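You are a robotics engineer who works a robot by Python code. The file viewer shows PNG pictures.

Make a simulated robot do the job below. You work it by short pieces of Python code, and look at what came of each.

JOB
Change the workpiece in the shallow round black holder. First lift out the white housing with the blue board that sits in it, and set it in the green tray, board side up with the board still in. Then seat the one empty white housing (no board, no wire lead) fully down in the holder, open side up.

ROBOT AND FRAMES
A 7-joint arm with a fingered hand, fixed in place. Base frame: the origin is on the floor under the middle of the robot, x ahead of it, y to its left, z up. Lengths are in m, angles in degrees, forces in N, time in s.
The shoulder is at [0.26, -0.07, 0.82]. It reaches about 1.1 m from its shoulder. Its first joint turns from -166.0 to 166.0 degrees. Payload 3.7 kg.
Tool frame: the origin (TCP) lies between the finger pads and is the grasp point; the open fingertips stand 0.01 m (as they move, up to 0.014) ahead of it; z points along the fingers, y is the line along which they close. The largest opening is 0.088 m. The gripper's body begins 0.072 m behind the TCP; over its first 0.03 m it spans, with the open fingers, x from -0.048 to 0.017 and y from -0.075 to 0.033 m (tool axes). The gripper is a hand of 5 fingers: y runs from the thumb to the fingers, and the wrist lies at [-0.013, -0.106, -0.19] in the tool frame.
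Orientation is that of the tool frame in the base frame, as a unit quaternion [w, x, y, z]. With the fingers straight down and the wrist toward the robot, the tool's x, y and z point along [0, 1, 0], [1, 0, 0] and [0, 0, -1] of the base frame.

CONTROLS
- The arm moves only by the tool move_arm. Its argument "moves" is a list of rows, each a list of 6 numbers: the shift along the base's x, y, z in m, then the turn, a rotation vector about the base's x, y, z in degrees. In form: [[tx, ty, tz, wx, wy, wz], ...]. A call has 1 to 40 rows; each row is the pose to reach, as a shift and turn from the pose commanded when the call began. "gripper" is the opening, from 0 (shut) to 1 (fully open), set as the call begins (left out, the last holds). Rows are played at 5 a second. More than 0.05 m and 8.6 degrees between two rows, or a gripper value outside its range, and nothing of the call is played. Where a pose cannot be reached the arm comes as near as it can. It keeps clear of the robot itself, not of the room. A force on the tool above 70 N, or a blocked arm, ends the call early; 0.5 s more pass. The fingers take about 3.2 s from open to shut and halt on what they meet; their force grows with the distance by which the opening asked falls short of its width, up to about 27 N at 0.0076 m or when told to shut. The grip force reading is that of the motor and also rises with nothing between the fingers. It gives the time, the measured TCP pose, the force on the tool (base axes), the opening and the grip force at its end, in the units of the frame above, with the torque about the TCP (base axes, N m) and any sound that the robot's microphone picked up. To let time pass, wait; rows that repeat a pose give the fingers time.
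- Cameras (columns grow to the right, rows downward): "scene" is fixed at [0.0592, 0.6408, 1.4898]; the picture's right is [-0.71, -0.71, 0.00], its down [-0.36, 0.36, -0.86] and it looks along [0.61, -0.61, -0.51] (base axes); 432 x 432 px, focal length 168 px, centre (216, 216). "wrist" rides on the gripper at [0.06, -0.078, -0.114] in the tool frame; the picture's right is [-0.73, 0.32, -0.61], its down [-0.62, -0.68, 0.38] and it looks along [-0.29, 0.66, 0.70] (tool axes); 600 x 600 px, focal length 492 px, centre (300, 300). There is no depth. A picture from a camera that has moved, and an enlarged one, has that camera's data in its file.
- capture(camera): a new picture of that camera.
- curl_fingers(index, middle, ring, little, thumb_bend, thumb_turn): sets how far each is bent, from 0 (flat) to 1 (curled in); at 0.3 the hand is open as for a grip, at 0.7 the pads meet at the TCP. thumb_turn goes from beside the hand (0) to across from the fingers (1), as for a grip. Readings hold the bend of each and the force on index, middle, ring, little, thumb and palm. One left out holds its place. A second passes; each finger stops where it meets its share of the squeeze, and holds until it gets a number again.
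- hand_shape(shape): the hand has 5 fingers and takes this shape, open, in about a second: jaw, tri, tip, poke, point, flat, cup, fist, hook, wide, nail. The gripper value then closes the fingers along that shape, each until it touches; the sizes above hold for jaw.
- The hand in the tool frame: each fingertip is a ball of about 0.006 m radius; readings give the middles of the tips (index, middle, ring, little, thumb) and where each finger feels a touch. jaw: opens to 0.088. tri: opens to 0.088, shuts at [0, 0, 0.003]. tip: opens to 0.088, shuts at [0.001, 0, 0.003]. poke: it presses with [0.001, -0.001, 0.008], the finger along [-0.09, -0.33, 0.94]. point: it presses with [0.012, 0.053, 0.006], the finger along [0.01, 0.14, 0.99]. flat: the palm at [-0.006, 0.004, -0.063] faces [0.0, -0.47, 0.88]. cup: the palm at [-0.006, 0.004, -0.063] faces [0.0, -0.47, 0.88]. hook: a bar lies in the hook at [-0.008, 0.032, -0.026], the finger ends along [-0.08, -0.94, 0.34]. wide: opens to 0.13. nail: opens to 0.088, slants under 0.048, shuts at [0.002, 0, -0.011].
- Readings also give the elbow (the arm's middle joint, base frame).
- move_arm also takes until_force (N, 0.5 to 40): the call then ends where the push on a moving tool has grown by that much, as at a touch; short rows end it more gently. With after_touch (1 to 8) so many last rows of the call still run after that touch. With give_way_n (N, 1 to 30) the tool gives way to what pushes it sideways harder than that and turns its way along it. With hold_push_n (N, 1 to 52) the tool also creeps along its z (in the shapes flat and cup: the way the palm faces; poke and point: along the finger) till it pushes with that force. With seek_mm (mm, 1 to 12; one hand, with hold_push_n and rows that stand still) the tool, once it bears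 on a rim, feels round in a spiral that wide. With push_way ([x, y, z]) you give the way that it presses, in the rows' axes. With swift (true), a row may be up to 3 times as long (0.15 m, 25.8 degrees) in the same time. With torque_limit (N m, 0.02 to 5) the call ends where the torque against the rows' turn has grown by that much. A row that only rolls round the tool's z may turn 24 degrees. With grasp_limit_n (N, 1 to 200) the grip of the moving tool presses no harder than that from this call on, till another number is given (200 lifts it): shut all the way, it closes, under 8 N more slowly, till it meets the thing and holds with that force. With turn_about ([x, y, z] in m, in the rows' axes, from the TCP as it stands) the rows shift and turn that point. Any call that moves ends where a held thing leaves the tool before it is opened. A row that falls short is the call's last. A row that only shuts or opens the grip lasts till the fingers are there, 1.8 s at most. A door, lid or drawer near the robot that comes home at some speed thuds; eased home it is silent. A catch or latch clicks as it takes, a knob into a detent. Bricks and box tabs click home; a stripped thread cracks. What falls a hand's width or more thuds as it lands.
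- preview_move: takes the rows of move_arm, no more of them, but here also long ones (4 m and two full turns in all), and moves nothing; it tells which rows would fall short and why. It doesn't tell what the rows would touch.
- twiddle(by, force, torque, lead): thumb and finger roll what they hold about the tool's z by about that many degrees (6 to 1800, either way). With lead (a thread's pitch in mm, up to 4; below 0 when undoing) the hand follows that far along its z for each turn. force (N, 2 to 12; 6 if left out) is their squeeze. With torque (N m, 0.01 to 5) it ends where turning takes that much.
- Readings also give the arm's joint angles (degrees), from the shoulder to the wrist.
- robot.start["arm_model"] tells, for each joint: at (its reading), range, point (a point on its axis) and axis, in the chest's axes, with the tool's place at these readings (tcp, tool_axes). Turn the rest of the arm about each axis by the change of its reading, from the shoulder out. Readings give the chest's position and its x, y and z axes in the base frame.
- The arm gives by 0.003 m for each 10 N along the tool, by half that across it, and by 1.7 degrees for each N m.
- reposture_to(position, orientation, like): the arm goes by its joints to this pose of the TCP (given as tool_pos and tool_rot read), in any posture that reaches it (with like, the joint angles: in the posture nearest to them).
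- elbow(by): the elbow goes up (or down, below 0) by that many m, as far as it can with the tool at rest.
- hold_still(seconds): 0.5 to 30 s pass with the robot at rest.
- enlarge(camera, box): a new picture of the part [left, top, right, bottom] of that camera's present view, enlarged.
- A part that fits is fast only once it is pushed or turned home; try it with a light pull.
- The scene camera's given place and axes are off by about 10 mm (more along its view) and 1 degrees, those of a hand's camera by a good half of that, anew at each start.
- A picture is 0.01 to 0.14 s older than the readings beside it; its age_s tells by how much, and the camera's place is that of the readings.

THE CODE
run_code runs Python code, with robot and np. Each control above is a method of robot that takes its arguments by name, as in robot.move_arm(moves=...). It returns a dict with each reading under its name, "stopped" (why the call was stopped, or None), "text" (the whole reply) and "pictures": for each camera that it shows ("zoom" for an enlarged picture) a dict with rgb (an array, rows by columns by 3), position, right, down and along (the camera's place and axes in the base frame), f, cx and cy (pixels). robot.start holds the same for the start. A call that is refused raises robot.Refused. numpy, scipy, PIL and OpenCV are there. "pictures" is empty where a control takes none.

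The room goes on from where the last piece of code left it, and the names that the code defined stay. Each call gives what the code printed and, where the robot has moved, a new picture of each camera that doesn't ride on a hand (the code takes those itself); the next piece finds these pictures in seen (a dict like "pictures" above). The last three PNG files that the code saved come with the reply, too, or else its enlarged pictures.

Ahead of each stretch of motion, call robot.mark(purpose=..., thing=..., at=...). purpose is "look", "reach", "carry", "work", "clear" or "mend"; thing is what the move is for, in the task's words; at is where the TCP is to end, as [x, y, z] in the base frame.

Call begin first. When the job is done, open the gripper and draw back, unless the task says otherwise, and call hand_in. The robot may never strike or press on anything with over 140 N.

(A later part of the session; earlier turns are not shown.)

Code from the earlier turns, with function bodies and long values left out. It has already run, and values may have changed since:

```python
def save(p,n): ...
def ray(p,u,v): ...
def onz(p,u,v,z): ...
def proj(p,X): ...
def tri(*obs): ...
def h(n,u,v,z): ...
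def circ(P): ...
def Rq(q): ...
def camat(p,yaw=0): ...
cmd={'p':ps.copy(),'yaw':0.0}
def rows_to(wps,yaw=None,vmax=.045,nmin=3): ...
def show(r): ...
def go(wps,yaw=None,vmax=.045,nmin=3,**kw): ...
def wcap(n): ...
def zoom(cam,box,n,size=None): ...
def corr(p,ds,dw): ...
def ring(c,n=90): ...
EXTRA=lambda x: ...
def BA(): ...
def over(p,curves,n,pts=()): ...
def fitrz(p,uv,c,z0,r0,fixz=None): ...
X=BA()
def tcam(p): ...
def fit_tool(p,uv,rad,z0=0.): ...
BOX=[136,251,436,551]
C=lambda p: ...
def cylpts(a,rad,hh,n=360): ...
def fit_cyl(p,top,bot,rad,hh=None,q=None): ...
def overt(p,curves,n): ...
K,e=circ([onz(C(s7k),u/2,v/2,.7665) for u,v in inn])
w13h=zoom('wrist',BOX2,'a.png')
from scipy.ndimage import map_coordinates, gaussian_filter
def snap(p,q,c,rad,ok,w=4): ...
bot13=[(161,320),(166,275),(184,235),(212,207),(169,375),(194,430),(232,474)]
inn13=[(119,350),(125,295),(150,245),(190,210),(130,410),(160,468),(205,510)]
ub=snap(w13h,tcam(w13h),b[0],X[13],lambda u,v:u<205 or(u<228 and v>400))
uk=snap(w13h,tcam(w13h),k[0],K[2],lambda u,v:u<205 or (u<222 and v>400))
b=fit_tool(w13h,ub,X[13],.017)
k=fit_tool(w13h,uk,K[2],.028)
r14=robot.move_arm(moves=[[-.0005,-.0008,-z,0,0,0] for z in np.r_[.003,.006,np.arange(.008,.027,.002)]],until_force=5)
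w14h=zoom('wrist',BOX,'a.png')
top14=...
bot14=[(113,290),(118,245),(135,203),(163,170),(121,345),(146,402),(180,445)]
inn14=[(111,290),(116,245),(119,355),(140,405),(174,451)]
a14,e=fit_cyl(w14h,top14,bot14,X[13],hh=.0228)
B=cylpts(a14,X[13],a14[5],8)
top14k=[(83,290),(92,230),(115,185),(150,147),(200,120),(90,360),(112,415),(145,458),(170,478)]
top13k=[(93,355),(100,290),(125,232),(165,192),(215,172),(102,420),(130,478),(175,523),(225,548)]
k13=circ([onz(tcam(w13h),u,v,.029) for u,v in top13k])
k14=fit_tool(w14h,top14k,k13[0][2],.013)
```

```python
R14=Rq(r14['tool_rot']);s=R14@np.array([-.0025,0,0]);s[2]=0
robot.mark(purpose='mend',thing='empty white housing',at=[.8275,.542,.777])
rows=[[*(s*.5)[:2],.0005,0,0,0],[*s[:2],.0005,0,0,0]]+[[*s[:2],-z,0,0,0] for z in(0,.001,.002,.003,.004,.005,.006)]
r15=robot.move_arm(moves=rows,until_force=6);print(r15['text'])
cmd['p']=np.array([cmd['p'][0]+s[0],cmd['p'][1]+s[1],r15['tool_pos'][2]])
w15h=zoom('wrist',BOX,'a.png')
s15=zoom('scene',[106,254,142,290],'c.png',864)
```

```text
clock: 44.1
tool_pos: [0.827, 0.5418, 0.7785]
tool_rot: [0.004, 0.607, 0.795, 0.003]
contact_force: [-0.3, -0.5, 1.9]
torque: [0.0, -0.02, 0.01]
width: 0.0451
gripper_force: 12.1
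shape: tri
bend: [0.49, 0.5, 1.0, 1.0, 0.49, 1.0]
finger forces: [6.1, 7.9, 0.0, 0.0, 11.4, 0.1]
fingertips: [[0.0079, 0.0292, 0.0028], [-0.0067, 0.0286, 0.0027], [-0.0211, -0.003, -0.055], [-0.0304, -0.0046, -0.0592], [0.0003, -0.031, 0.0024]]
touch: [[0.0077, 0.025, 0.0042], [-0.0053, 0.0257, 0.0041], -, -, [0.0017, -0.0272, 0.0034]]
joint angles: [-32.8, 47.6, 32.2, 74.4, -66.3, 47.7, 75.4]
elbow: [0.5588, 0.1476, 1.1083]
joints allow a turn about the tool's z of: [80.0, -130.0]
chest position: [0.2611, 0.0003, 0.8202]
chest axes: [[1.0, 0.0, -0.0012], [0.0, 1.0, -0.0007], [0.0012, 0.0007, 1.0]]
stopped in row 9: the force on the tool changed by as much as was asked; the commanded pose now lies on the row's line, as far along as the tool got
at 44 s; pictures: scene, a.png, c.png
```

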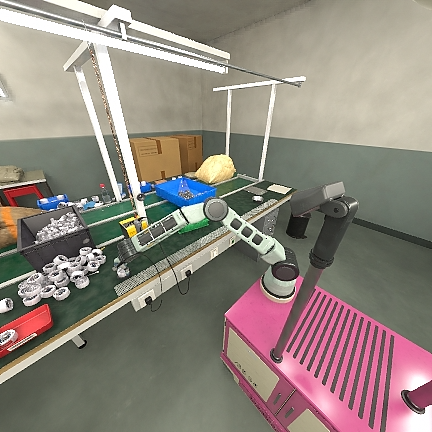

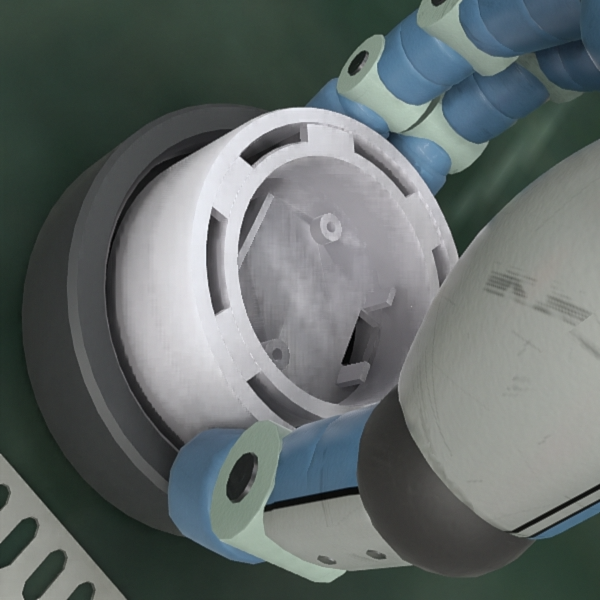

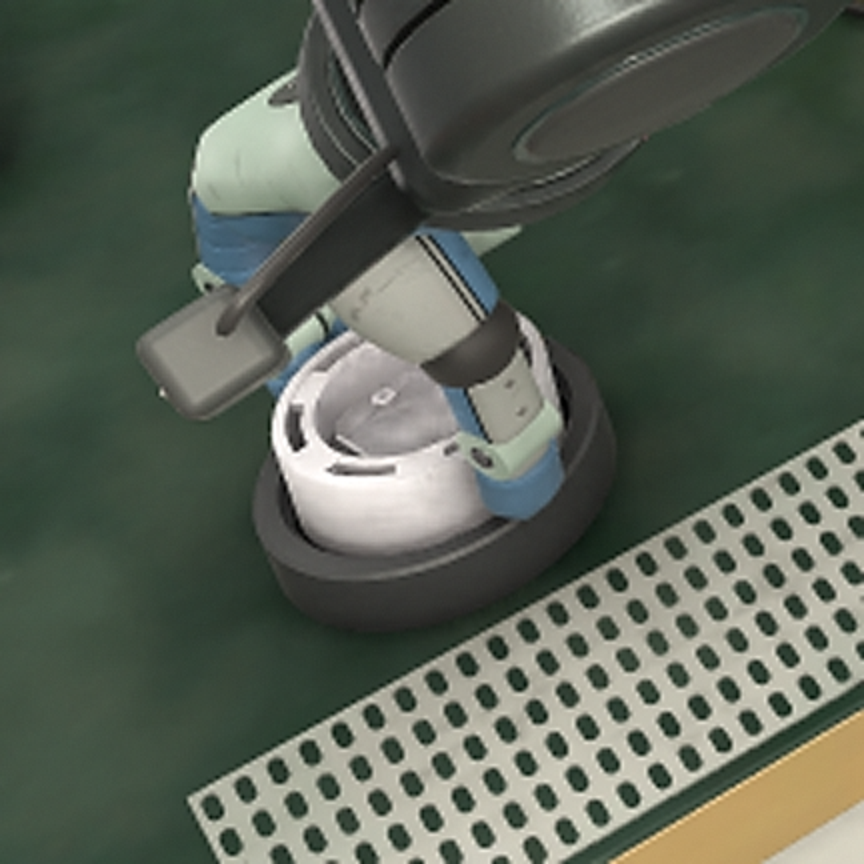

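```python
robot.mark(purpose='clear',thing='empty white housing',at=cmd['p'].tolist())
r16=robot.move_arm(moves=[[0,0,0,0,0,0]]*2,gripper=.8);show(r16)
w16h=zoom('wrist',BOX,'a.png')
s16=zoom('scene',[104,250,144,290],'c.png',864)
```

```text
{'stopped': None, 'clock': 45.8, 'tool_pos': [0.827, 0.5417, 0.778], 'tool_rot': [0.003, 0.607, 0.795, 0.002], 'contact_force': [-1.0, -0.4, -0.7], 'torque': [-0.02, 0.03, -0.03], 'width': 0.0729, 'gripper_force': 0.1, 'finger forces': [0.0, 0.0, 0.0, 0.0, 0.0, 0.0], 'fingertips': [[0.007, 0.0409, 0.004], [-0.0088, 0.0425, 0.0029], [-0.0208, -0.0056, -0.0476], [-0.0309, -0.0066, -0.0525], [0.0001, -0.041, 0.0033]], 'joint angles': [-32.7, 47.6, 32.2, 74.4, -66.2, 47.7, 75.4], 'elbow': [0.5588, 0.1476, 1.1083]}
at 46 s; pictures: scene, a.png, c.png
```

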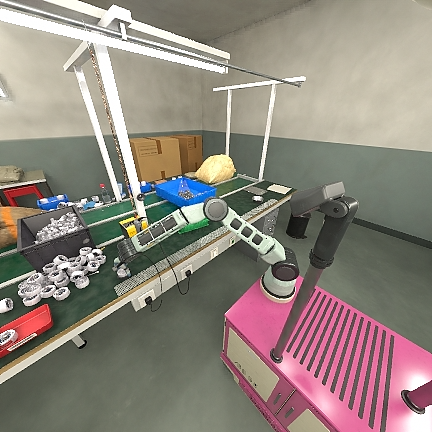

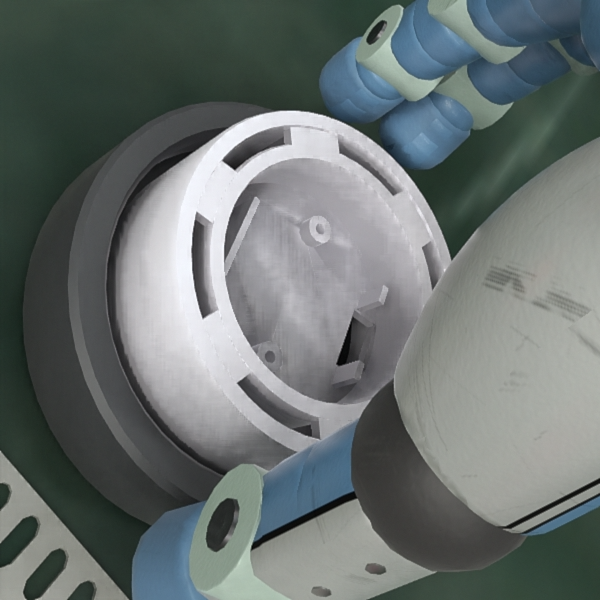

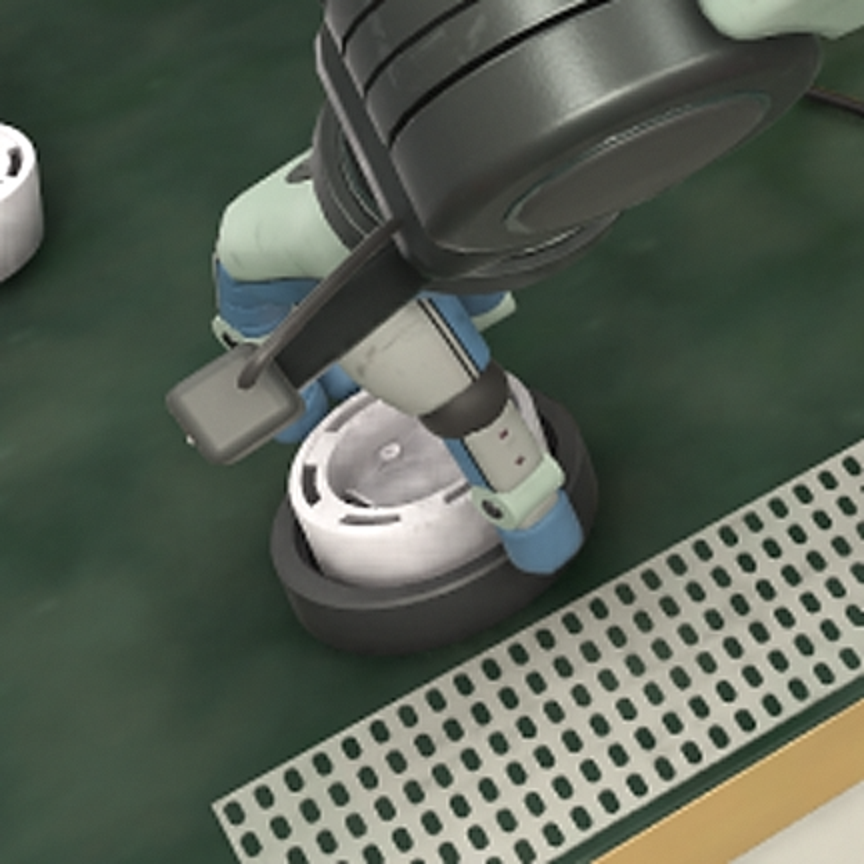

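```python
wps=[[.826,.542,.82],[.79,.54,.93],[.745,.535,1.03]]
pv=robot.preview_move(moves=rows_to(wps,15));print(pv['text']);assert 'every row' in pv['text']
robot.mark(purpose='clear',thing='empty white housing',at=wps[-1])
r17=go(wps,15,gripper=1)
f1=zoom('scene',[106,254,142,290],'a.png',864)
f2=zoom('scene',[174,204,210,240],'b.png',864)
f3=zoom('scene',[95,195,205,305],'c.png',864)
```

```text
every row is in reach
fingertips at the last pose, as now bent (base frame): [[0.782, 0.552, 1.025], [0.787, 0.538, 1.026], [0.744, 0.513, 1.076], [0.746, 0.503, 1.082], [0.704, 0.524, 1.026]]
clock: 48.1
tool_pos: [0.7444, 0.5345, 1.0315]
tool_rot: [0.002, 0.607, 0.795, -0.002]
contact_force: [-0.3, -0.3, 0.0]
torque: [0.03, 0.0, -0.01]
width: 0.088
gripper_force: 0.0
shape: tri
bend: [0.3, 0.3, 0.95, 0.96, 0.33, 0.97]
finger forces: [0.0, 0.0, 0.0, 0.0, 0.0, 0.0]
fingertips: [[0.0065, 0.0502, 0.0018], [-0.007, 0.0497, 0.0028], [-0.0208, -0.0056, -0.0476], [-0.0315, -0.007, -0.0517], [0.0, -0.0502, 0.0014]]
joint angles: [-33.4, 34.1, 41.2, 63.7, -53.5, 69.1, 60.6]
elbow: [0.4845, 0.1133, 1.19]
joints allow a turn about the tool's z of: [60.0, -120.0]
chest position: [0.261, 0.0003, 0.8202]
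chest axes: [[1.0, 0.0, -0.0011], [0.0, 1.0, -0.0006], [0.0011, 0.0006, 1.0]]
at 48 s; pictures: scene, a.png, b.png, c.png
```

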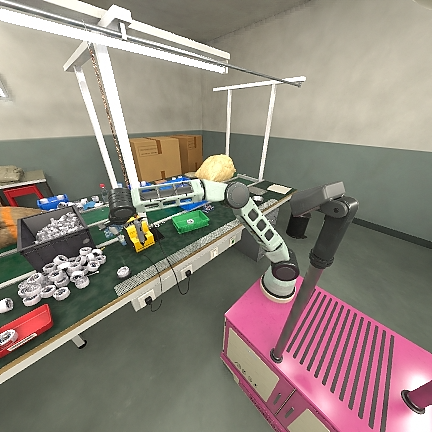

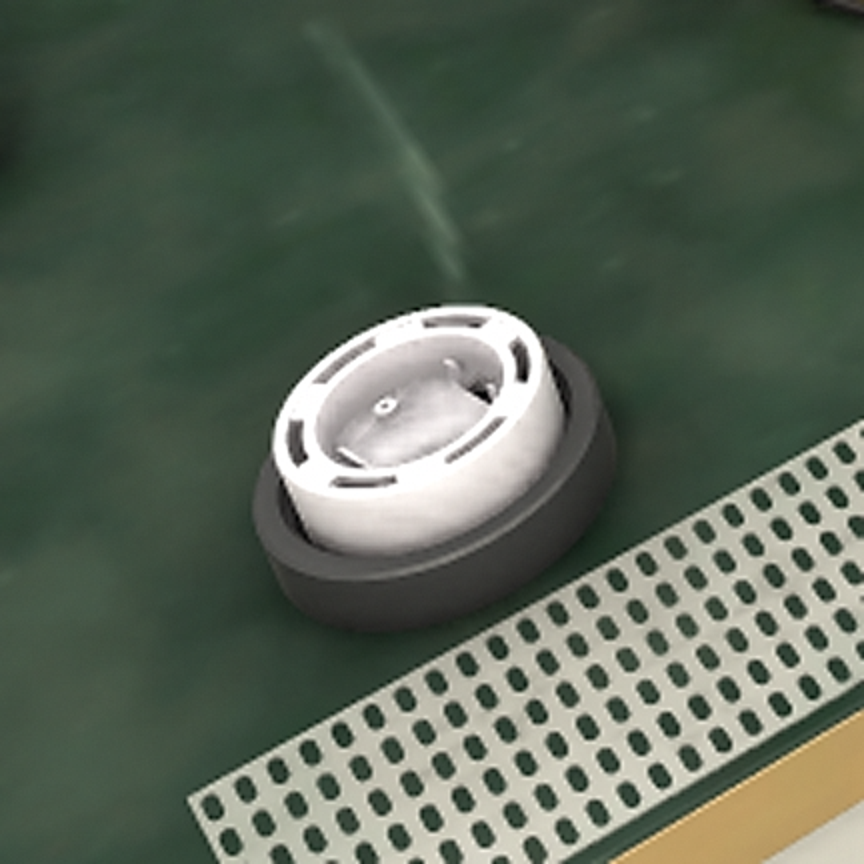

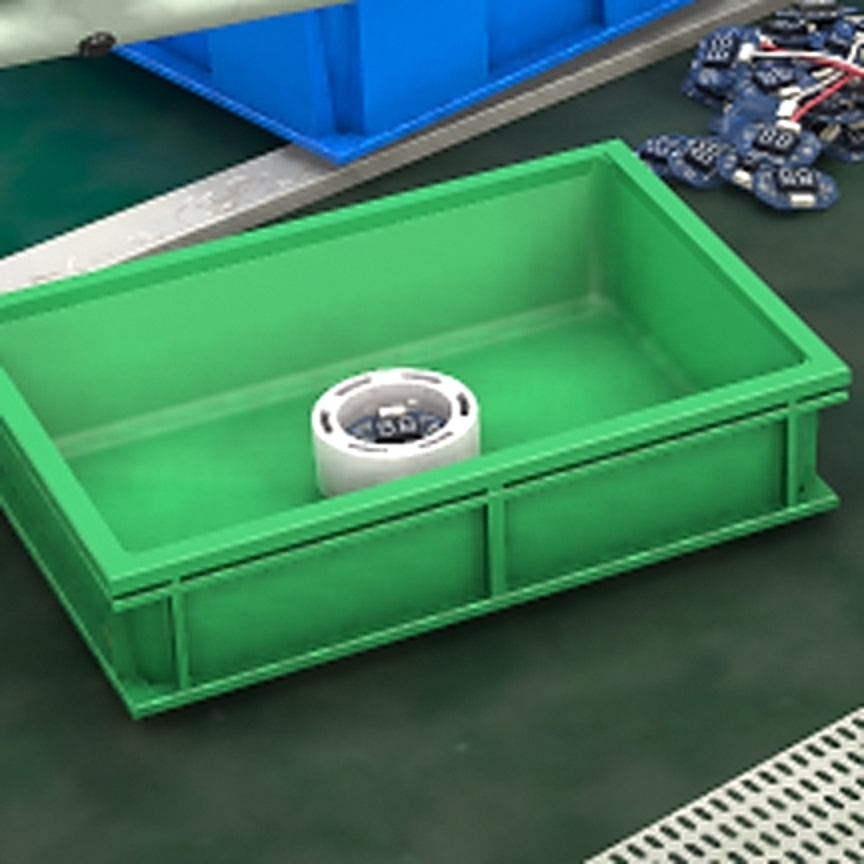

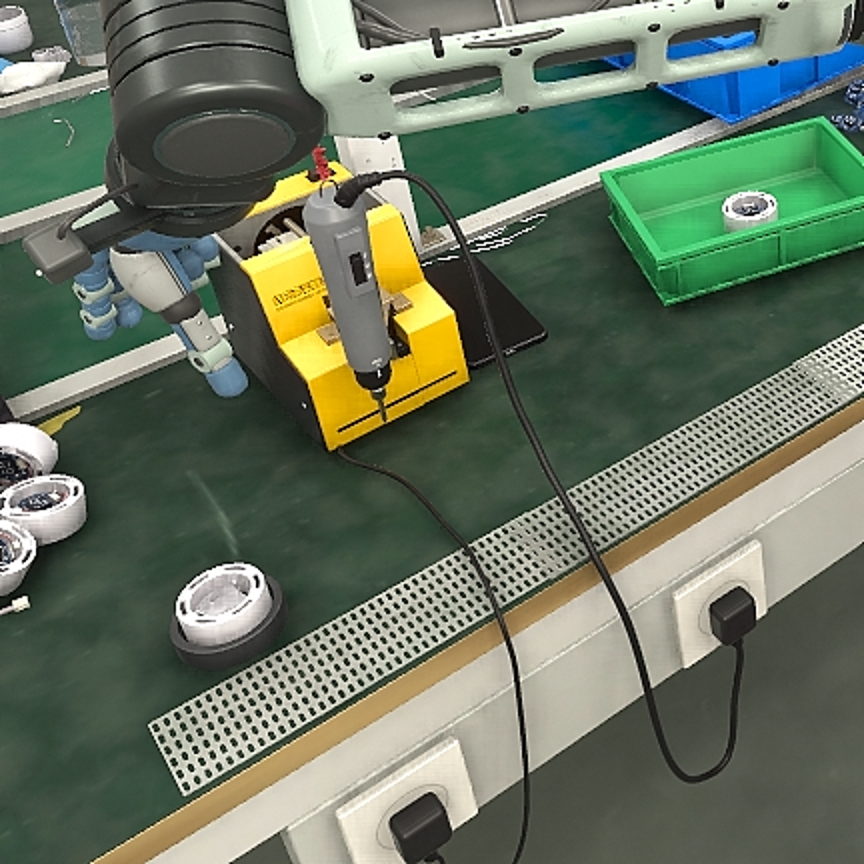

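Request:
hand_in()

```text
Handed in.
```

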